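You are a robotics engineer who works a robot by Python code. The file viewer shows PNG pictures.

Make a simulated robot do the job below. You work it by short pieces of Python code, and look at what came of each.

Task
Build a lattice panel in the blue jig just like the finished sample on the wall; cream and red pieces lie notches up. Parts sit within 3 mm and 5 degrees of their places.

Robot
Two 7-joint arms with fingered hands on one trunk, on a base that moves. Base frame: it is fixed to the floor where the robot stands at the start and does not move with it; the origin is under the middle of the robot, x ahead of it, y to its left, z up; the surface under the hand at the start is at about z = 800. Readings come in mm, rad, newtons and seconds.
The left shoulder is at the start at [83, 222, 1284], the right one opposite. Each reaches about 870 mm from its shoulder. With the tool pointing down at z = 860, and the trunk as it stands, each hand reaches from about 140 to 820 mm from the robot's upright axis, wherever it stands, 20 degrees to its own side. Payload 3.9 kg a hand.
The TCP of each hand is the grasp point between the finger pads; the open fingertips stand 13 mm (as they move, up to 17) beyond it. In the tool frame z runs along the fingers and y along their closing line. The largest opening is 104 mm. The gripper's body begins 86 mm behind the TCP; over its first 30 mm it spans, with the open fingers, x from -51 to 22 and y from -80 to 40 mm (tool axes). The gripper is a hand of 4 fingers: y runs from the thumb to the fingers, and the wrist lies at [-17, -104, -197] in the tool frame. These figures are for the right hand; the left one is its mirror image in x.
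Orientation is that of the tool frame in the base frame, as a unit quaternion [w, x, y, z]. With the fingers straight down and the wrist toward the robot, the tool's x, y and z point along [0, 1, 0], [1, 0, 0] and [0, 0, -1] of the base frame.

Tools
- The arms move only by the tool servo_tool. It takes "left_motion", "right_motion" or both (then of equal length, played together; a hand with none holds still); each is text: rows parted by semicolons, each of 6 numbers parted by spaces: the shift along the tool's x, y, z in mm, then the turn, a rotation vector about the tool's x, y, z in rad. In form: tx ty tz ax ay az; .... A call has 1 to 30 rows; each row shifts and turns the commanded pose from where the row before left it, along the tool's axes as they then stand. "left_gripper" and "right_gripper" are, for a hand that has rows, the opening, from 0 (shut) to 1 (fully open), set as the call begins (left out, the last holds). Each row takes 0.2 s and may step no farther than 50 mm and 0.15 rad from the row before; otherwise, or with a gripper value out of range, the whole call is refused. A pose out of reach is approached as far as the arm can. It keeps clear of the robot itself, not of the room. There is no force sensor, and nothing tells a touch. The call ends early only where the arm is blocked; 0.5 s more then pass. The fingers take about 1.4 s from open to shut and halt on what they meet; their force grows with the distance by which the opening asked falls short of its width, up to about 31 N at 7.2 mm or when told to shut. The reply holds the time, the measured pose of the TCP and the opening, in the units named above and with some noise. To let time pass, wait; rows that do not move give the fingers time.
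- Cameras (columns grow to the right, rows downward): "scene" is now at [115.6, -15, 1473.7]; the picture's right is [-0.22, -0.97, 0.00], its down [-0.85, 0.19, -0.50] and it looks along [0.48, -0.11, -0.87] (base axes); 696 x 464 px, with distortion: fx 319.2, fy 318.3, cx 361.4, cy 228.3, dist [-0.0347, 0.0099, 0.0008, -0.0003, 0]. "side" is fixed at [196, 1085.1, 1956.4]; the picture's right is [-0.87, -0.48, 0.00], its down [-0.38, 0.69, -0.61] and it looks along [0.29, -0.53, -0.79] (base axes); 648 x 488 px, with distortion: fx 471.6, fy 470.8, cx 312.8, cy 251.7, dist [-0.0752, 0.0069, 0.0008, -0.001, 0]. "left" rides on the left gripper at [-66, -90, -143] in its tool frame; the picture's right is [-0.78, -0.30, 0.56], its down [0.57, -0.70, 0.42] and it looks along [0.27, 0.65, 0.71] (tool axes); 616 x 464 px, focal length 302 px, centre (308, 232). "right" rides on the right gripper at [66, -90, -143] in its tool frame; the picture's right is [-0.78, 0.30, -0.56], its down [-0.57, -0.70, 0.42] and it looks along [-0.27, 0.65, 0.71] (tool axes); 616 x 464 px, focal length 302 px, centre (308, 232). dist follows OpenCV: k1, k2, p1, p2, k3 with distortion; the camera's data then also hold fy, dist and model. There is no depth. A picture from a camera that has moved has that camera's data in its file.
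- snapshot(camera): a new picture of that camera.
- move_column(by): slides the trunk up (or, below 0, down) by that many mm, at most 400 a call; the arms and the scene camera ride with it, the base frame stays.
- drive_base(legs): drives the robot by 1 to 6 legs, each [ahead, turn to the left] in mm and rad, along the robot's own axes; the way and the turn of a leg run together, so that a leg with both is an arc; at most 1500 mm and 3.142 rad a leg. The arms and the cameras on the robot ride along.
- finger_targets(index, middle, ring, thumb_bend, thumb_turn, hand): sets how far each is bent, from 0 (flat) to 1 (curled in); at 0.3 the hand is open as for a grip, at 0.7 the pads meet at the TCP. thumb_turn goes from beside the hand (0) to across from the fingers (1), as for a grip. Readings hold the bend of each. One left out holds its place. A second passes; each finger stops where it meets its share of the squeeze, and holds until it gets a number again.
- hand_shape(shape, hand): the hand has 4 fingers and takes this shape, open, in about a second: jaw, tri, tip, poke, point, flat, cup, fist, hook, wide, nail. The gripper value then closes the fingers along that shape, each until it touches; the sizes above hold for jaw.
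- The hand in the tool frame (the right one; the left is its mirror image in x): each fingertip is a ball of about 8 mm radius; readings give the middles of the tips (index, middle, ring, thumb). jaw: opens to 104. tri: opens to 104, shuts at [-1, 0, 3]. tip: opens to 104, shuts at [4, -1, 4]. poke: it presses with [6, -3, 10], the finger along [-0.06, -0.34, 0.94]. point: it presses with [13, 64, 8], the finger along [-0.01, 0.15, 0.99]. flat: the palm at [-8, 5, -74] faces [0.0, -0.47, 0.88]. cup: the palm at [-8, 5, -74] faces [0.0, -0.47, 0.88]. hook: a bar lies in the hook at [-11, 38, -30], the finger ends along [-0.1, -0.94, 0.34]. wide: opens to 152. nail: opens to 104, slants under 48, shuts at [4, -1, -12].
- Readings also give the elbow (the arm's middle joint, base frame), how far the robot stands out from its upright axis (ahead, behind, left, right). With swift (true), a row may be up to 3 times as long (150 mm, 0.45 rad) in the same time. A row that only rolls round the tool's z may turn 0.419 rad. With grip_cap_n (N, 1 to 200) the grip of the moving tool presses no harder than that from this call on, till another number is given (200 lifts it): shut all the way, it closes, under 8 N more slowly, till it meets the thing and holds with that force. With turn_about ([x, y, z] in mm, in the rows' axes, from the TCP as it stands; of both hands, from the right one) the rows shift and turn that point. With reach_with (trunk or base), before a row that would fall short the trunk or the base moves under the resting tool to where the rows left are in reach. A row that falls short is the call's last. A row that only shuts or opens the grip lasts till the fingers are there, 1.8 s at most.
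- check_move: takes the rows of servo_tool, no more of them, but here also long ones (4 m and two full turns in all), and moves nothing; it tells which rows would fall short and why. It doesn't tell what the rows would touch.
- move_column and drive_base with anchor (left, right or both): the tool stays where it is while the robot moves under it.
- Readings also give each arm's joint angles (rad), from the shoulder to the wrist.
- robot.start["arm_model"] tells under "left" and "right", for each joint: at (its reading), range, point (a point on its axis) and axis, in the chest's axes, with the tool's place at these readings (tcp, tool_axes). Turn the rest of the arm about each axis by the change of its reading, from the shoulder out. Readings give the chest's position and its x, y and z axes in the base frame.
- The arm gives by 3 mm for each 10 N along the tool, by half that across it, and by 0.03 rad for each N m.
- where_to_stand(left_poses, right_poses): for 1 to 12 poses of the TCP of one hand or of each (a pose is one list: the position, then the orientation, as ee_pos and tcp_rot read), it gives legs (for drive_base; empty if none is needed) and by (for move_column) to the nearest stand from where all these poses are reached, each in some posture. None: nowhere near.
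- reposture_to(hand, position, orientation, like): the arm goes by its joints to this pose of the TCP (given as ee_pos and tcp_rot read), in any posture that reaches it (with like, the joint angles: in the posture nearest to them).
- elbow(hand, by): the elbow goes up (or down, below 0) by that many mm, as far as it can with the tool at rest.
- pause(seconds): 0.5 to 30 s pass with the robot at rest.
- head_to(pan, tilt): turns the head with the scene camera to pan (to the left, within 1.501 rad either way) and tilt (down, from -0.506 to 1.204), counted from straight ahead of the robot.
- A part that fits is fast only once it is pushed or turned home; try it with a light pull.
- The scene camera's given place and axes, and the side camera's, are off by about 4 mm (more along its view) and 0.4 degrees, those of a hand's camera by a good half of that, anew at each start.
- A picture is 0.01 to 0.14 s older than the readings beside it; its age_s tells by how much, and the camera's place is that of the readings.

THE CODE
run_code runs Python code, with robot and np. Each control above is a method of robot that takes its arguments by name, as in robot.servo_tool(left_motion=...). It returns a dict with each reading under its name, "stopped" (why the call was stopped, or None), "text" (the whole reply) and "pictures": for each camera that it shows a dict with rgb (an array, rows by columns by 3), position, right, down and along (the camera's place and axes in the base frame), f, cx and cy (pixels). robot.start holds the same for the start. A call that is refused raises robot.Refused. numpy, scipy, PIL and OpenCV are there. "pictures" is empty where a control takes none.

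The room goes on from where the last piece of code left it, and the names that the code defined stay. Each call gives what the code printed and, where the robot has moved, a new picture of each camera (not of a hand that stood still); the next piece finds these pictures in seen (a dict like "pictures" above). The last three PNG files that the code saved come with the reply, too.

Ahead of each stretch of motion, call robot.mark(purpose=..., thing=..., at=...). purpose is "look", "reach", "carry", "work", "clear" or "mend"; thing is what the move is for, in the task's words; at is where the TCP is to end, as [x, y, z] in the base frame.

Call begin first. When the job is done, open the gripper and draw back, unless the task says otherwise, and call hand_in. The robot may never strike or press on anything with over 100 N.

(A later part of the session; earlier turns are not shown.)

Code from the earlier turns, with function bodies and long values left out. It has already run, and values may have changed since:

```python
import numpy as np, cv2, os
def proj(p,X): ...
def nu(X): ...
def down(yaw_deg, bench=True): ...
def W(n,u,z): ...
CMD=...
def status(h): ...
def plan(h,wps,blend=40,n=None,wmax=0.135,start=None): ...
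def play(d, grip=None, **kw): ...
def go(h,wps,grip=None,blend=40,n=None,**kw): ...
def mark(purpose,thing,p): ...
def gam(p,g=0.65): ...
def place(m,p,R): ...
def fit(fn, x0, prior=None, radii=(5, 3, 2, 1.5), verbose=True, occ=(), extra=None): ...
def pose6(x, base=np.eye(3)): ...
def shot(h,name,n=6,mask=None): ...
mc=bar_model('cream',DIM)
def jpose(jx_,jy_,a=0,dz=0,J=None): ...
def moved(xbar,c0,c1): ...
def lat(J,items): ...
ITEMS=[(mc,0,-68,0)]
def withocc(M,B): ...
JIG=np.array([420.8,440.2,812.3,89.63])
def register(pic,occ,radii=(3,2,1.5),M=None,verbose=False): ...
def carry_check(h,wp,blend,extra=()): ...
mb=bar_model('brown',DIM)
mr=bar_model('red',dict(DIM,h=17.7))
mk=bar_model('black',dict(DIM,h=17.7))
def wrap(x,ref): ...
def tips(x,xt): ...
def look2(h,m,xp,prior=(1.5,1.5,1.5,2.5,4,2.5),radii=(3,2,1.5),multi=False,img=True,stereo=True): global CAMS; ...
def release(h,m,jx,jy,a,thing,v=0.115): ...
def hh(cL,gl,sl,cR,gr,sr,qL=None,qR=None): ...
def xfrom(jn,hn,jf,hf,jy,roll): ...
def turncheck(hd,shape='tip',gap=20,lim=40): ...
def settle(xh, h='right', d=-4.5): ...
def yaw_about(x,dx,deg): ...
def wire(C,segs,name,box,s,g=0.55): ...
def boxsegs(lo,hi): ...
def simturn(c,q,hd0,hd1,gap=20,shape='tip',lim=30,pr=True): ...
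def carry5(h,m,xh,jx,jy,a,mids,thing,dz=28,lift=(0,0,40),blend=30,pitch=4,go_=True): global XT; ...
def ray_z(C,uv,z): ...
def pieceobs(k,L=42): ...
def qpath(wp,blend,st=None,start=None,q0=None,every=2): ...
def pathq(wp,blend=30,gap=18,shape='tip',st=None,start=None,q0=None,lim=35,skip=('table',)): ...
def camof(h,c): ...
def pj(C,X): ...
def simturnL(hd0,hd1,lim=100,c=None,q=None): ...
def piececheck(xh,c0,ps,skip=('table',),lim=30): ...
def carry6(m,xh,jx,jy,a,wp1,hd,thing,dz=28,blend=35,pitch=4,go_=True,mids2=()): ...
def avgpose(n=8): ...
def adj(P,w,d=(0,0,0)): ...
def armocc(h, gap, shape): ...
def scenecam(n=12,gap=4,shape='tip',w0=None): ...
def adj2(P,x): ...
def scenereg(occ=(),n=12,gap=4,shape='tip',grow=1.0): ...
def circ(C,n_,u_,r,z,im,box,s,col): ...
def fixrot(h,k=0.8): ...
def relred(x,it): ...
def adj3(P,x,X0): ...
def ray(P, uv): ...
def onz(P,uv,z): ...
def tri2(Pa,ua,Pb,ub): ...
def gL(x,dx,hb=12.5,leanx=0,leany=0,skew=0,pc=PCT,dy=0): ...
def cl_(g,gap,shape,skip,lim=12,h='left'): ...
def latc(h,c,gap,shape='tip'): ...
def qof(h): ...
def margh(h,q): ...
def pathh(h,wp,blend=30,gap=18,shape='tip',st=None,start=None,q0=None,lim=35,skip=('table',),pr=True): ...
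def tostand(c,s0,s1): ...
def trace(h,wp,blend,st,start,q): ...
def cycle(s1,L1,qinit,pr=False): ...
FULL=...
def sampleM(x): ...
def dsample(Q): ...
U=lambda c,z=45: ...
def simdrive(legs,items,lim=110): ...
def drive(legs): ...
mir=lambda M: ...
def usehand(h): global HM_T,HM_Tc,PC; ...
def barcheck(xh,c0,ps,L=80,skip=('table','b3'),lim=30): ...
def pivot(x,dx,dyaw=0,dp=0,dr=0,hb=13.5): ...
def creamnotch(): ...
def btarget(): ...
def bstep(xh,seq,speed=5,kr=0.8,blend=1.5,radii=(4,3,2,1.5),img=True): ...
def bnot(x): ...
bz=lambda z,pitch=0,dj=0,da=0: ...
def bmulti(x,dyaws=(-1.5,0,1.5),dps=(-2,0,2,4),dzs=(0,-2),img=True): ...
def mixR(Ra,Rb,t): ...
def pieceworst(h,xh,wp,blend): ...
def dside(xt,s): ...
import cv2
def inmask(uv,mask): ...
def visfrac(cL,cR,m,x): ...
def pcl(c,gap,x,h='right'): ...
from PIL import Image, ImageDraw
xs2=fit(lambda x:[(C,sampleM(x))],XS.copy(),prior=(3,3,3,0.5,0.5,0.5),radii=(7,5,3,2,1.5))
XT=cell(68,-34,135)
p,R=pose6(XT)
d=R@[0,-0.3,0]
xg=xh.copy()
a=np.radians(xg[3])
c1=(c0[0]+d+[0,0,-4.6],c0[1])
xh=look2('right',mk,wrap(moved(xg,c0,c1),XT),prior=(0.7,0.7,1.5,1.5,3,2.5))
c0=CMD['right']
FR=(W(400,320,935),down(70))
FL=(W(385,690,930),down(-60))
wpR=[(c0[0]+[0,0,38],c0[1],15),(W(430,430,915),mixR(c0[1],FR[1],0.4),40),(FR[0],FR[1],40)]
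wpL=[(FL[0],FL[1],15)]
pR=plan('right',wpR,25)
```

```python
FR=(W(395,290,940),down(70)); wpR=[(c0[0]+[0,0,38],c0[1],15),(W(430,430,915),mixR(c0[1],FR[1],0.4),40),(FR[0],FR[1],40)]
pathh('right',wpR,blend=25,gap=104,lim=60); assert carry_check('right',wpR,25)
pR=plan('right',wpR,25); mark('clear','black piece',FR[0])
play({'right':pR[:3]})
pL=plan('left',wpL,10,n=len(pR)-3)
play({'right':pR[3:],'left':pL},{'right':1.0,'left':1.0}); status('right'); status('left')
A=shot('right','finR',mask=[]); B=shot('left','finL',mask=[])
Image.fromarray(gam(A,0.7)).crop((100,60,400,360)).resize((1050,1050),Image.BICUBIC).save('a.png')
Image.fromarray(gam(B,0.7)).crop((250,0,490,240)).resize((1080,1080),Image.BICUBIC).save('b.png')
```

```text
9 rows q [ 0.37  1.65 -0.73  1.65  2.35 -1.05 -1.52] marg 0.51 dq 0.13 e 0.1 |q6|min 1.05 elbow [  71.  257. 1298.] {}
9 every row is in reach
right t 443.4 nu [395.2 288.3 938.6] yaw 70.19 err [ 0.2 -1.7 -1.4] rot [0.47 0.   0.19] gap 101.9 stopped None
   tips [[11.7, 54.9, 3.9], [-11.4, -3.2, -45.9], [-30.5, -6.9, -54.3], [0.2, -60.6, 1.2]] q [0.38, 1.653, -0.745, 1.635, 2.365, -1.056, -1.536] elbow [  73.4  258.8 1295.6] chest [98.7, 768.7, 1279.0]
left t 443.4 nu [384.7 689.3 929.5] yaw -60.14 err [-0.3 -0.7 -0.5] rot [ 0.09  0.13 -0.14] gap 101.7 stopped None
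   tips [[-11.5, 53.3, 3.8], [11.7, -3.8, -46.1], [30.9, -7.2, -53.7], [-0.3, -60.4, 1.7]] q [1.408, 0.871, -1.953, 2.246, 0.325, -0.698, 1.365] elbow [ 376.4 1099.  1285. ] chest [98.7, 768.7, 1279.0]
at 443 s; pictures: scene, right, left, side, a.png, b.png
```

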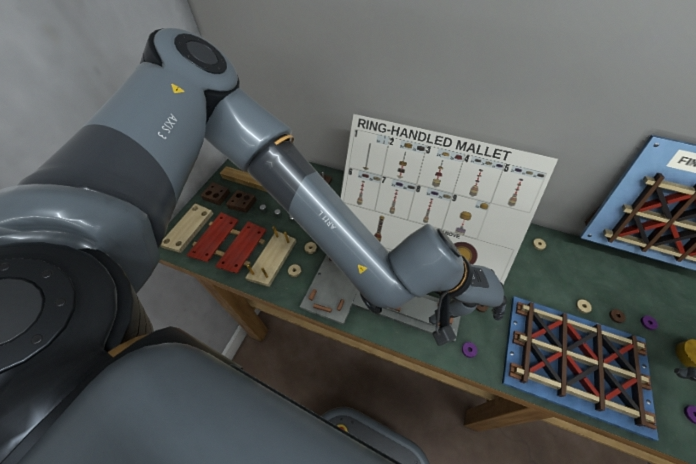

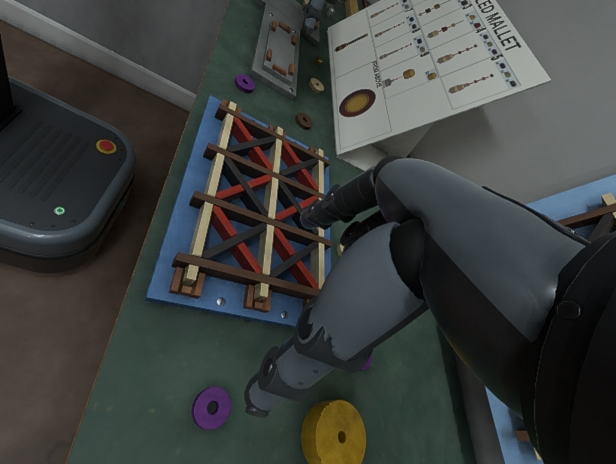

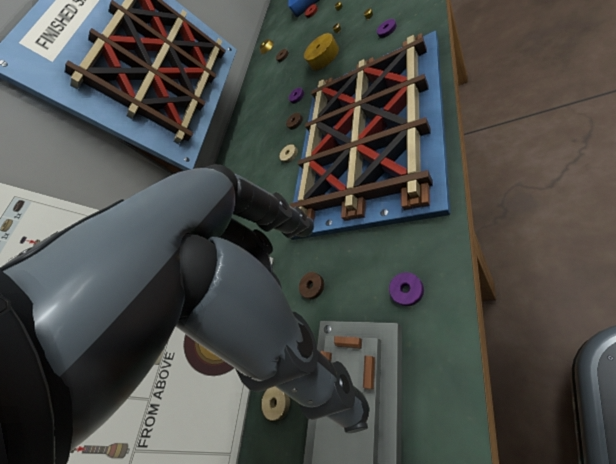

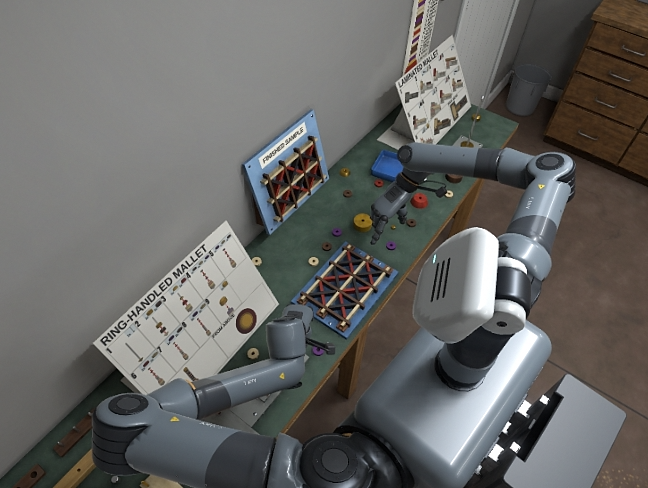

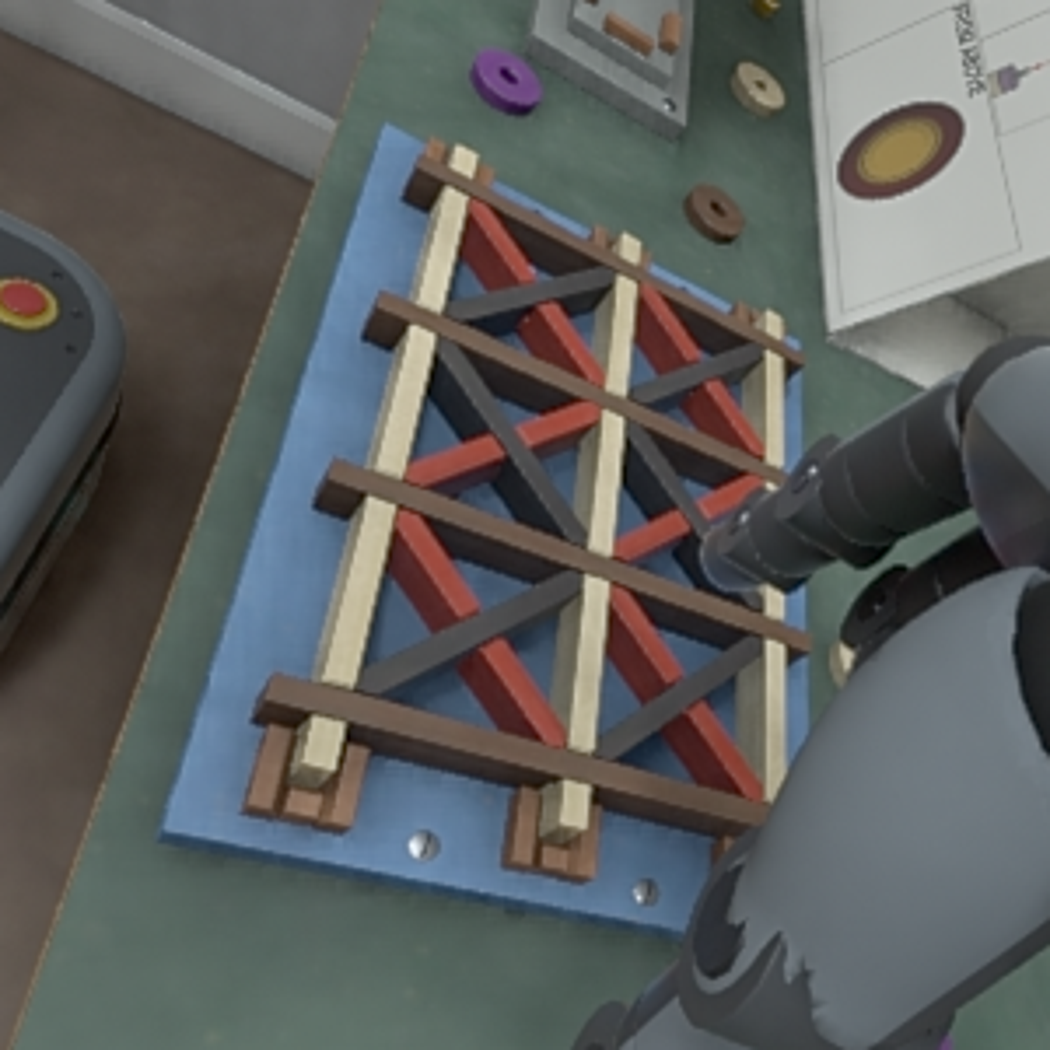

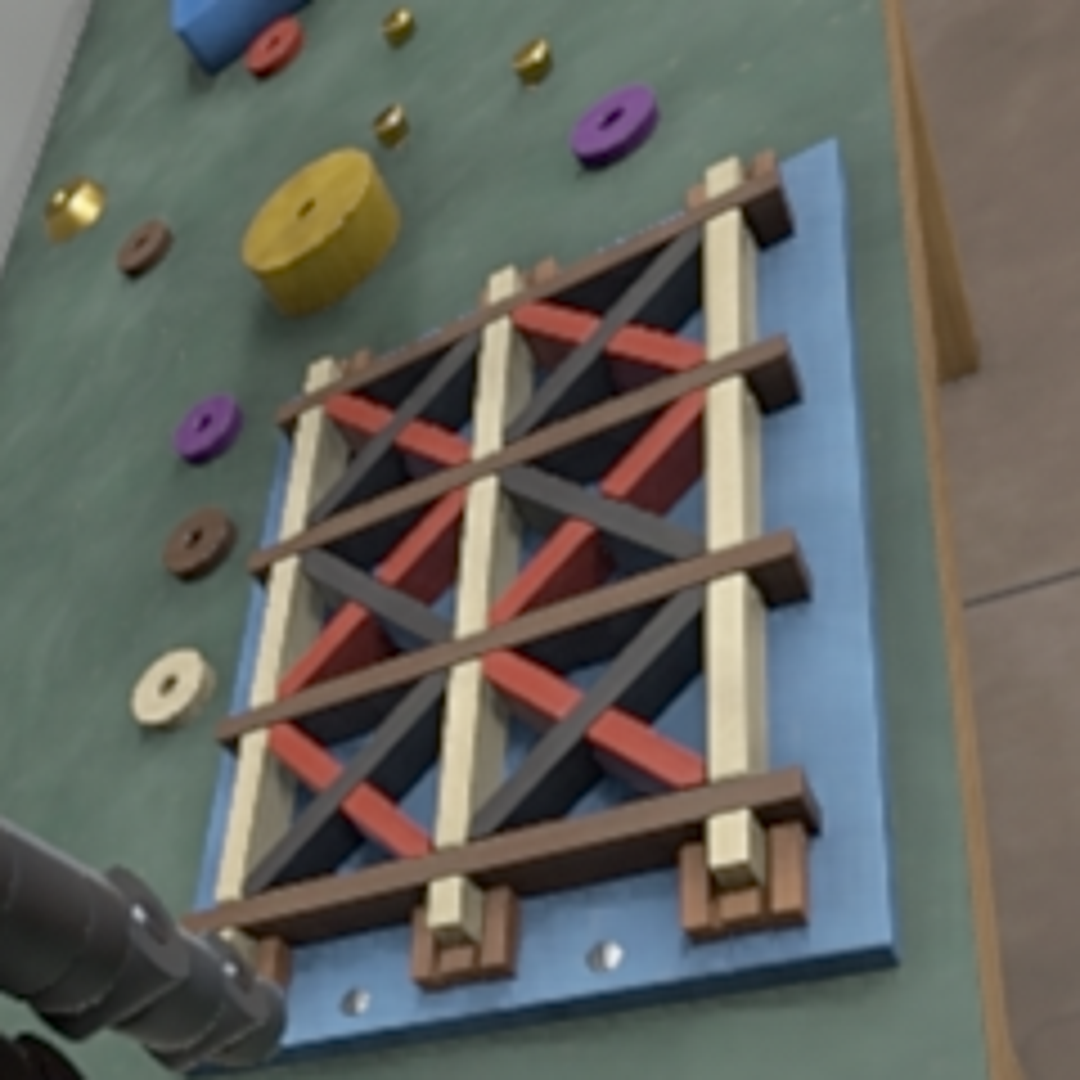

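```python
mR=[[(296,200),(375,160),(410,150),(616,200),(616,464),(240,464),(240,390),(296,320),(310,280),(340,225),(300,232)]]
mL=[[(0,260),(180,165),(240,165),(316,215),(316,240),(275,240),(375,420),(375,464),(0,464)]]
A=shot('right','finR',mask=[np.array(m) for m in mR]); B=shot('left','finL',mask=[np.array(m) for m in mL])
CA,_=register(A,[]); CB,_=register(B,[])
names={id(mc):'cream',id(mb):'brown',id(mr):'red',id(mk):'black'}
def nominal(t):
    best=None
    for f in FULL:
        if f[0] is t[0]:
            d=np.hypot(f[1]-t[1],f[2]-t[2])
            if best is None or d<best[0]: best=(d,f)
    return best[1]
used=set()
for i,t in enumerate(ITEMS):
    f=nominal(t); used.add(FULL.index(f) if False else [k for k,g_ in enumerate(FULL) if g_ is f][0])
    oth=lat(JIG,[s for j,s in enumerate(ITEMS) if j!=i])[1]
    x0=jpose(*t[1:]); xn=jpose(*f[1:])
    x=fit(lambda x:[(C,withocc(place(t[0],*pose6(x)),oth)) for C in (CA,CB)],x0,prior=(2,2,3,3,4,3),radii=(3,2,1.5),verbose=False)
    d=x-xn; d[3]=(d[3]+90)%180-90
    print(i,names[id(t[0])],f[1:],'dn %.1f du %.1f dz %.1f yaw %.1f roll %.1f pitch %.1f'%tuple(d))
print(len(used),len(FULL))
def rect(pic,C,x,z=18):
    p,R=pose6(x); gx,gy=np.meshgrid(np.linspace(130,-130,650),np.linspace(-100,100,500))
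    P=p+np.stack([gx,gy,np.full_like(gx,z)],-1).reshape(-1,3)@R.T; uv=proj(C,P).reshape(500,650,2).astype(np.float32)
    return cv2.remap(gam(pic,0.7),uv[...,0],uv[...,1],cv2.INTER_CUBIC)
xs3=fit(lambda x:[(CB,sampleM(x))],xs2.copy(),prior=(3,3,3,0.5,0.5,0.5),radii=(4,3,2,1.5))
Image.fromarray(np.hstack([rect(B,CB,xs3),rect(B,CB,jpose(0,0,0,0))])).save('a.png')
```

```text
reg right [ 0.3 -0.8 -1.1] [-0.02  0.02  0.06]
 reg left [-0.6  0.4  0.7] [ 0.01 -0.01  0.05]
0 cream (0, -68, 0) dn 1.3 du 0.3 dz -0.2 yaw -0.0 roll -2.9 pitch -0.0
1 cream (0, 0, 0) dn 0.5 du 0.3 dz -0.1 yaw 0.1 roll -1.7 pitch 0.1
2 cream (0, 68, 0) dn -0.3 du 0.2 dz 0.0 yaw -0.0 roll -0.0 pitch 0.1
3 brown (34, 0, 90) dn 0.1 du -0.1 dz -0.1 yaw 0.1 roll 0.1 pitch -0.1
4 brown (-34, 0, 90) dn -0.1 du 0.3 dz -0.0 yaw 0.0 roll -0.7 pitch -0.2
5 red (0, 34, 135) dn -0.7 du -0.5 dz 0.4 yaw 0.1 roll 1.6 pitch -0.2
6 red (0, -34, 135) dn 0.1 du 0.1 dz 0.1 yaw -0.7 roll 2.1 pitch -0.4
7 black (0, -34, 45) dn 0.5 du 0.9 dz 0.4 yaw 0.6 roll -2.8 pitch 0.3
8 brown (-102, 0, 90) dn -0.0 du 0.7 dz -0.2 yaw 0.0 roll -1.2 pitch -0.1
9 black (0, 34, 45) dn 0.1 du 0.4 dz 0.3 yaw -0.0 roll -2.2 pitch 0.3
10 red (-68, -34, 45) dn 0.1 du 0.0 dz 0.3 yaw 0.0 roll -2.3 pitch 0.1
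11 black (-68, -34, 135) dn 0.0 du -0.9 dz 0.0 yaw -0.5 roll 1.5 pitch -0.7
12 red (-68, 34, 45) dn -0.3 du 0.2 dz 0.4 yaw 0.2 roll -1.8 pitch -0.1
13 black (-68, 34, 135) dn 0.1 du -1.4 dz 0.3 yaw -0.9 roll 3.8 pitch -0.4
14 brown (102, 0, 90) dn 0.3 du 0.2 dz -0.4 yaw 0.0 roll 1.6 pitch -0.0
15 red (68, 34, 45) dn 0.1 du 0.4 dz 0.2 yaw 0.1 roll -1.5 pitch -0.1
16 black (68, 34, 135) dn 0.5 du -0.5 dz 0.2 yaw -0.0 roll 2.7 pitch -0.1
17 red (68, -34, 45) dn -0.3 du 0.9 dz 0.3 yaw -0.6 roll 2.8 pitch -0.5
18 black (68, -34, 135) dn 1.4 du -0.1 dz 0.2 yaw 0.4 roll 3.8 pitch 0.0
19 19
fit n [1380] rms 0.77 x [709.55, 312.01, 977.52, 89.54, -75.03, 0.04] sd [0.22, 0.22, 0.05, 0.04, 0.05, 0.02]
at 443 s; pictures: a.png
```

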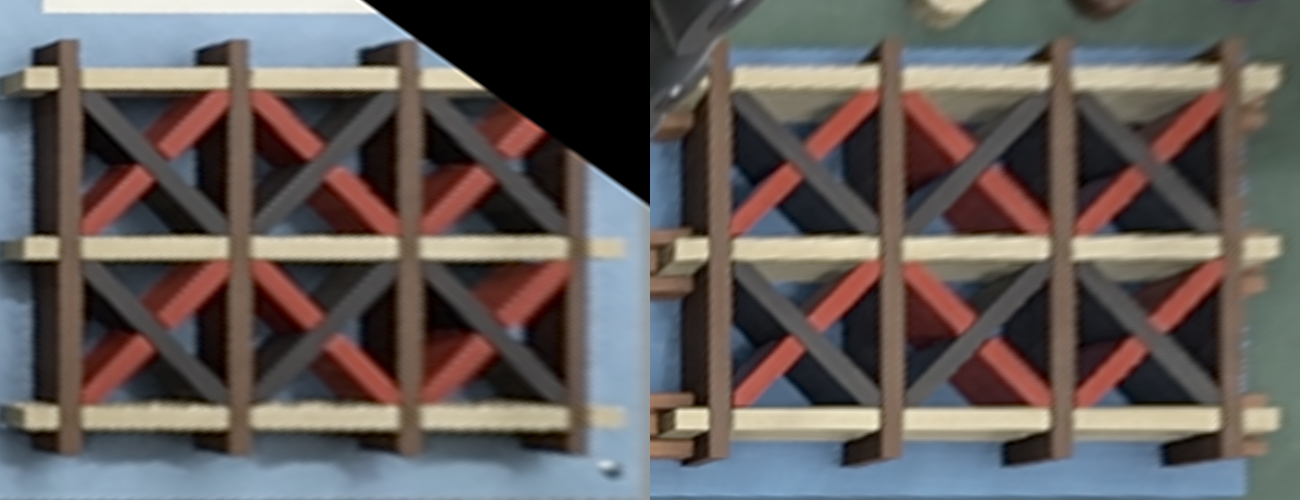

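Request:
hand_in()

```text
Handed in.
```

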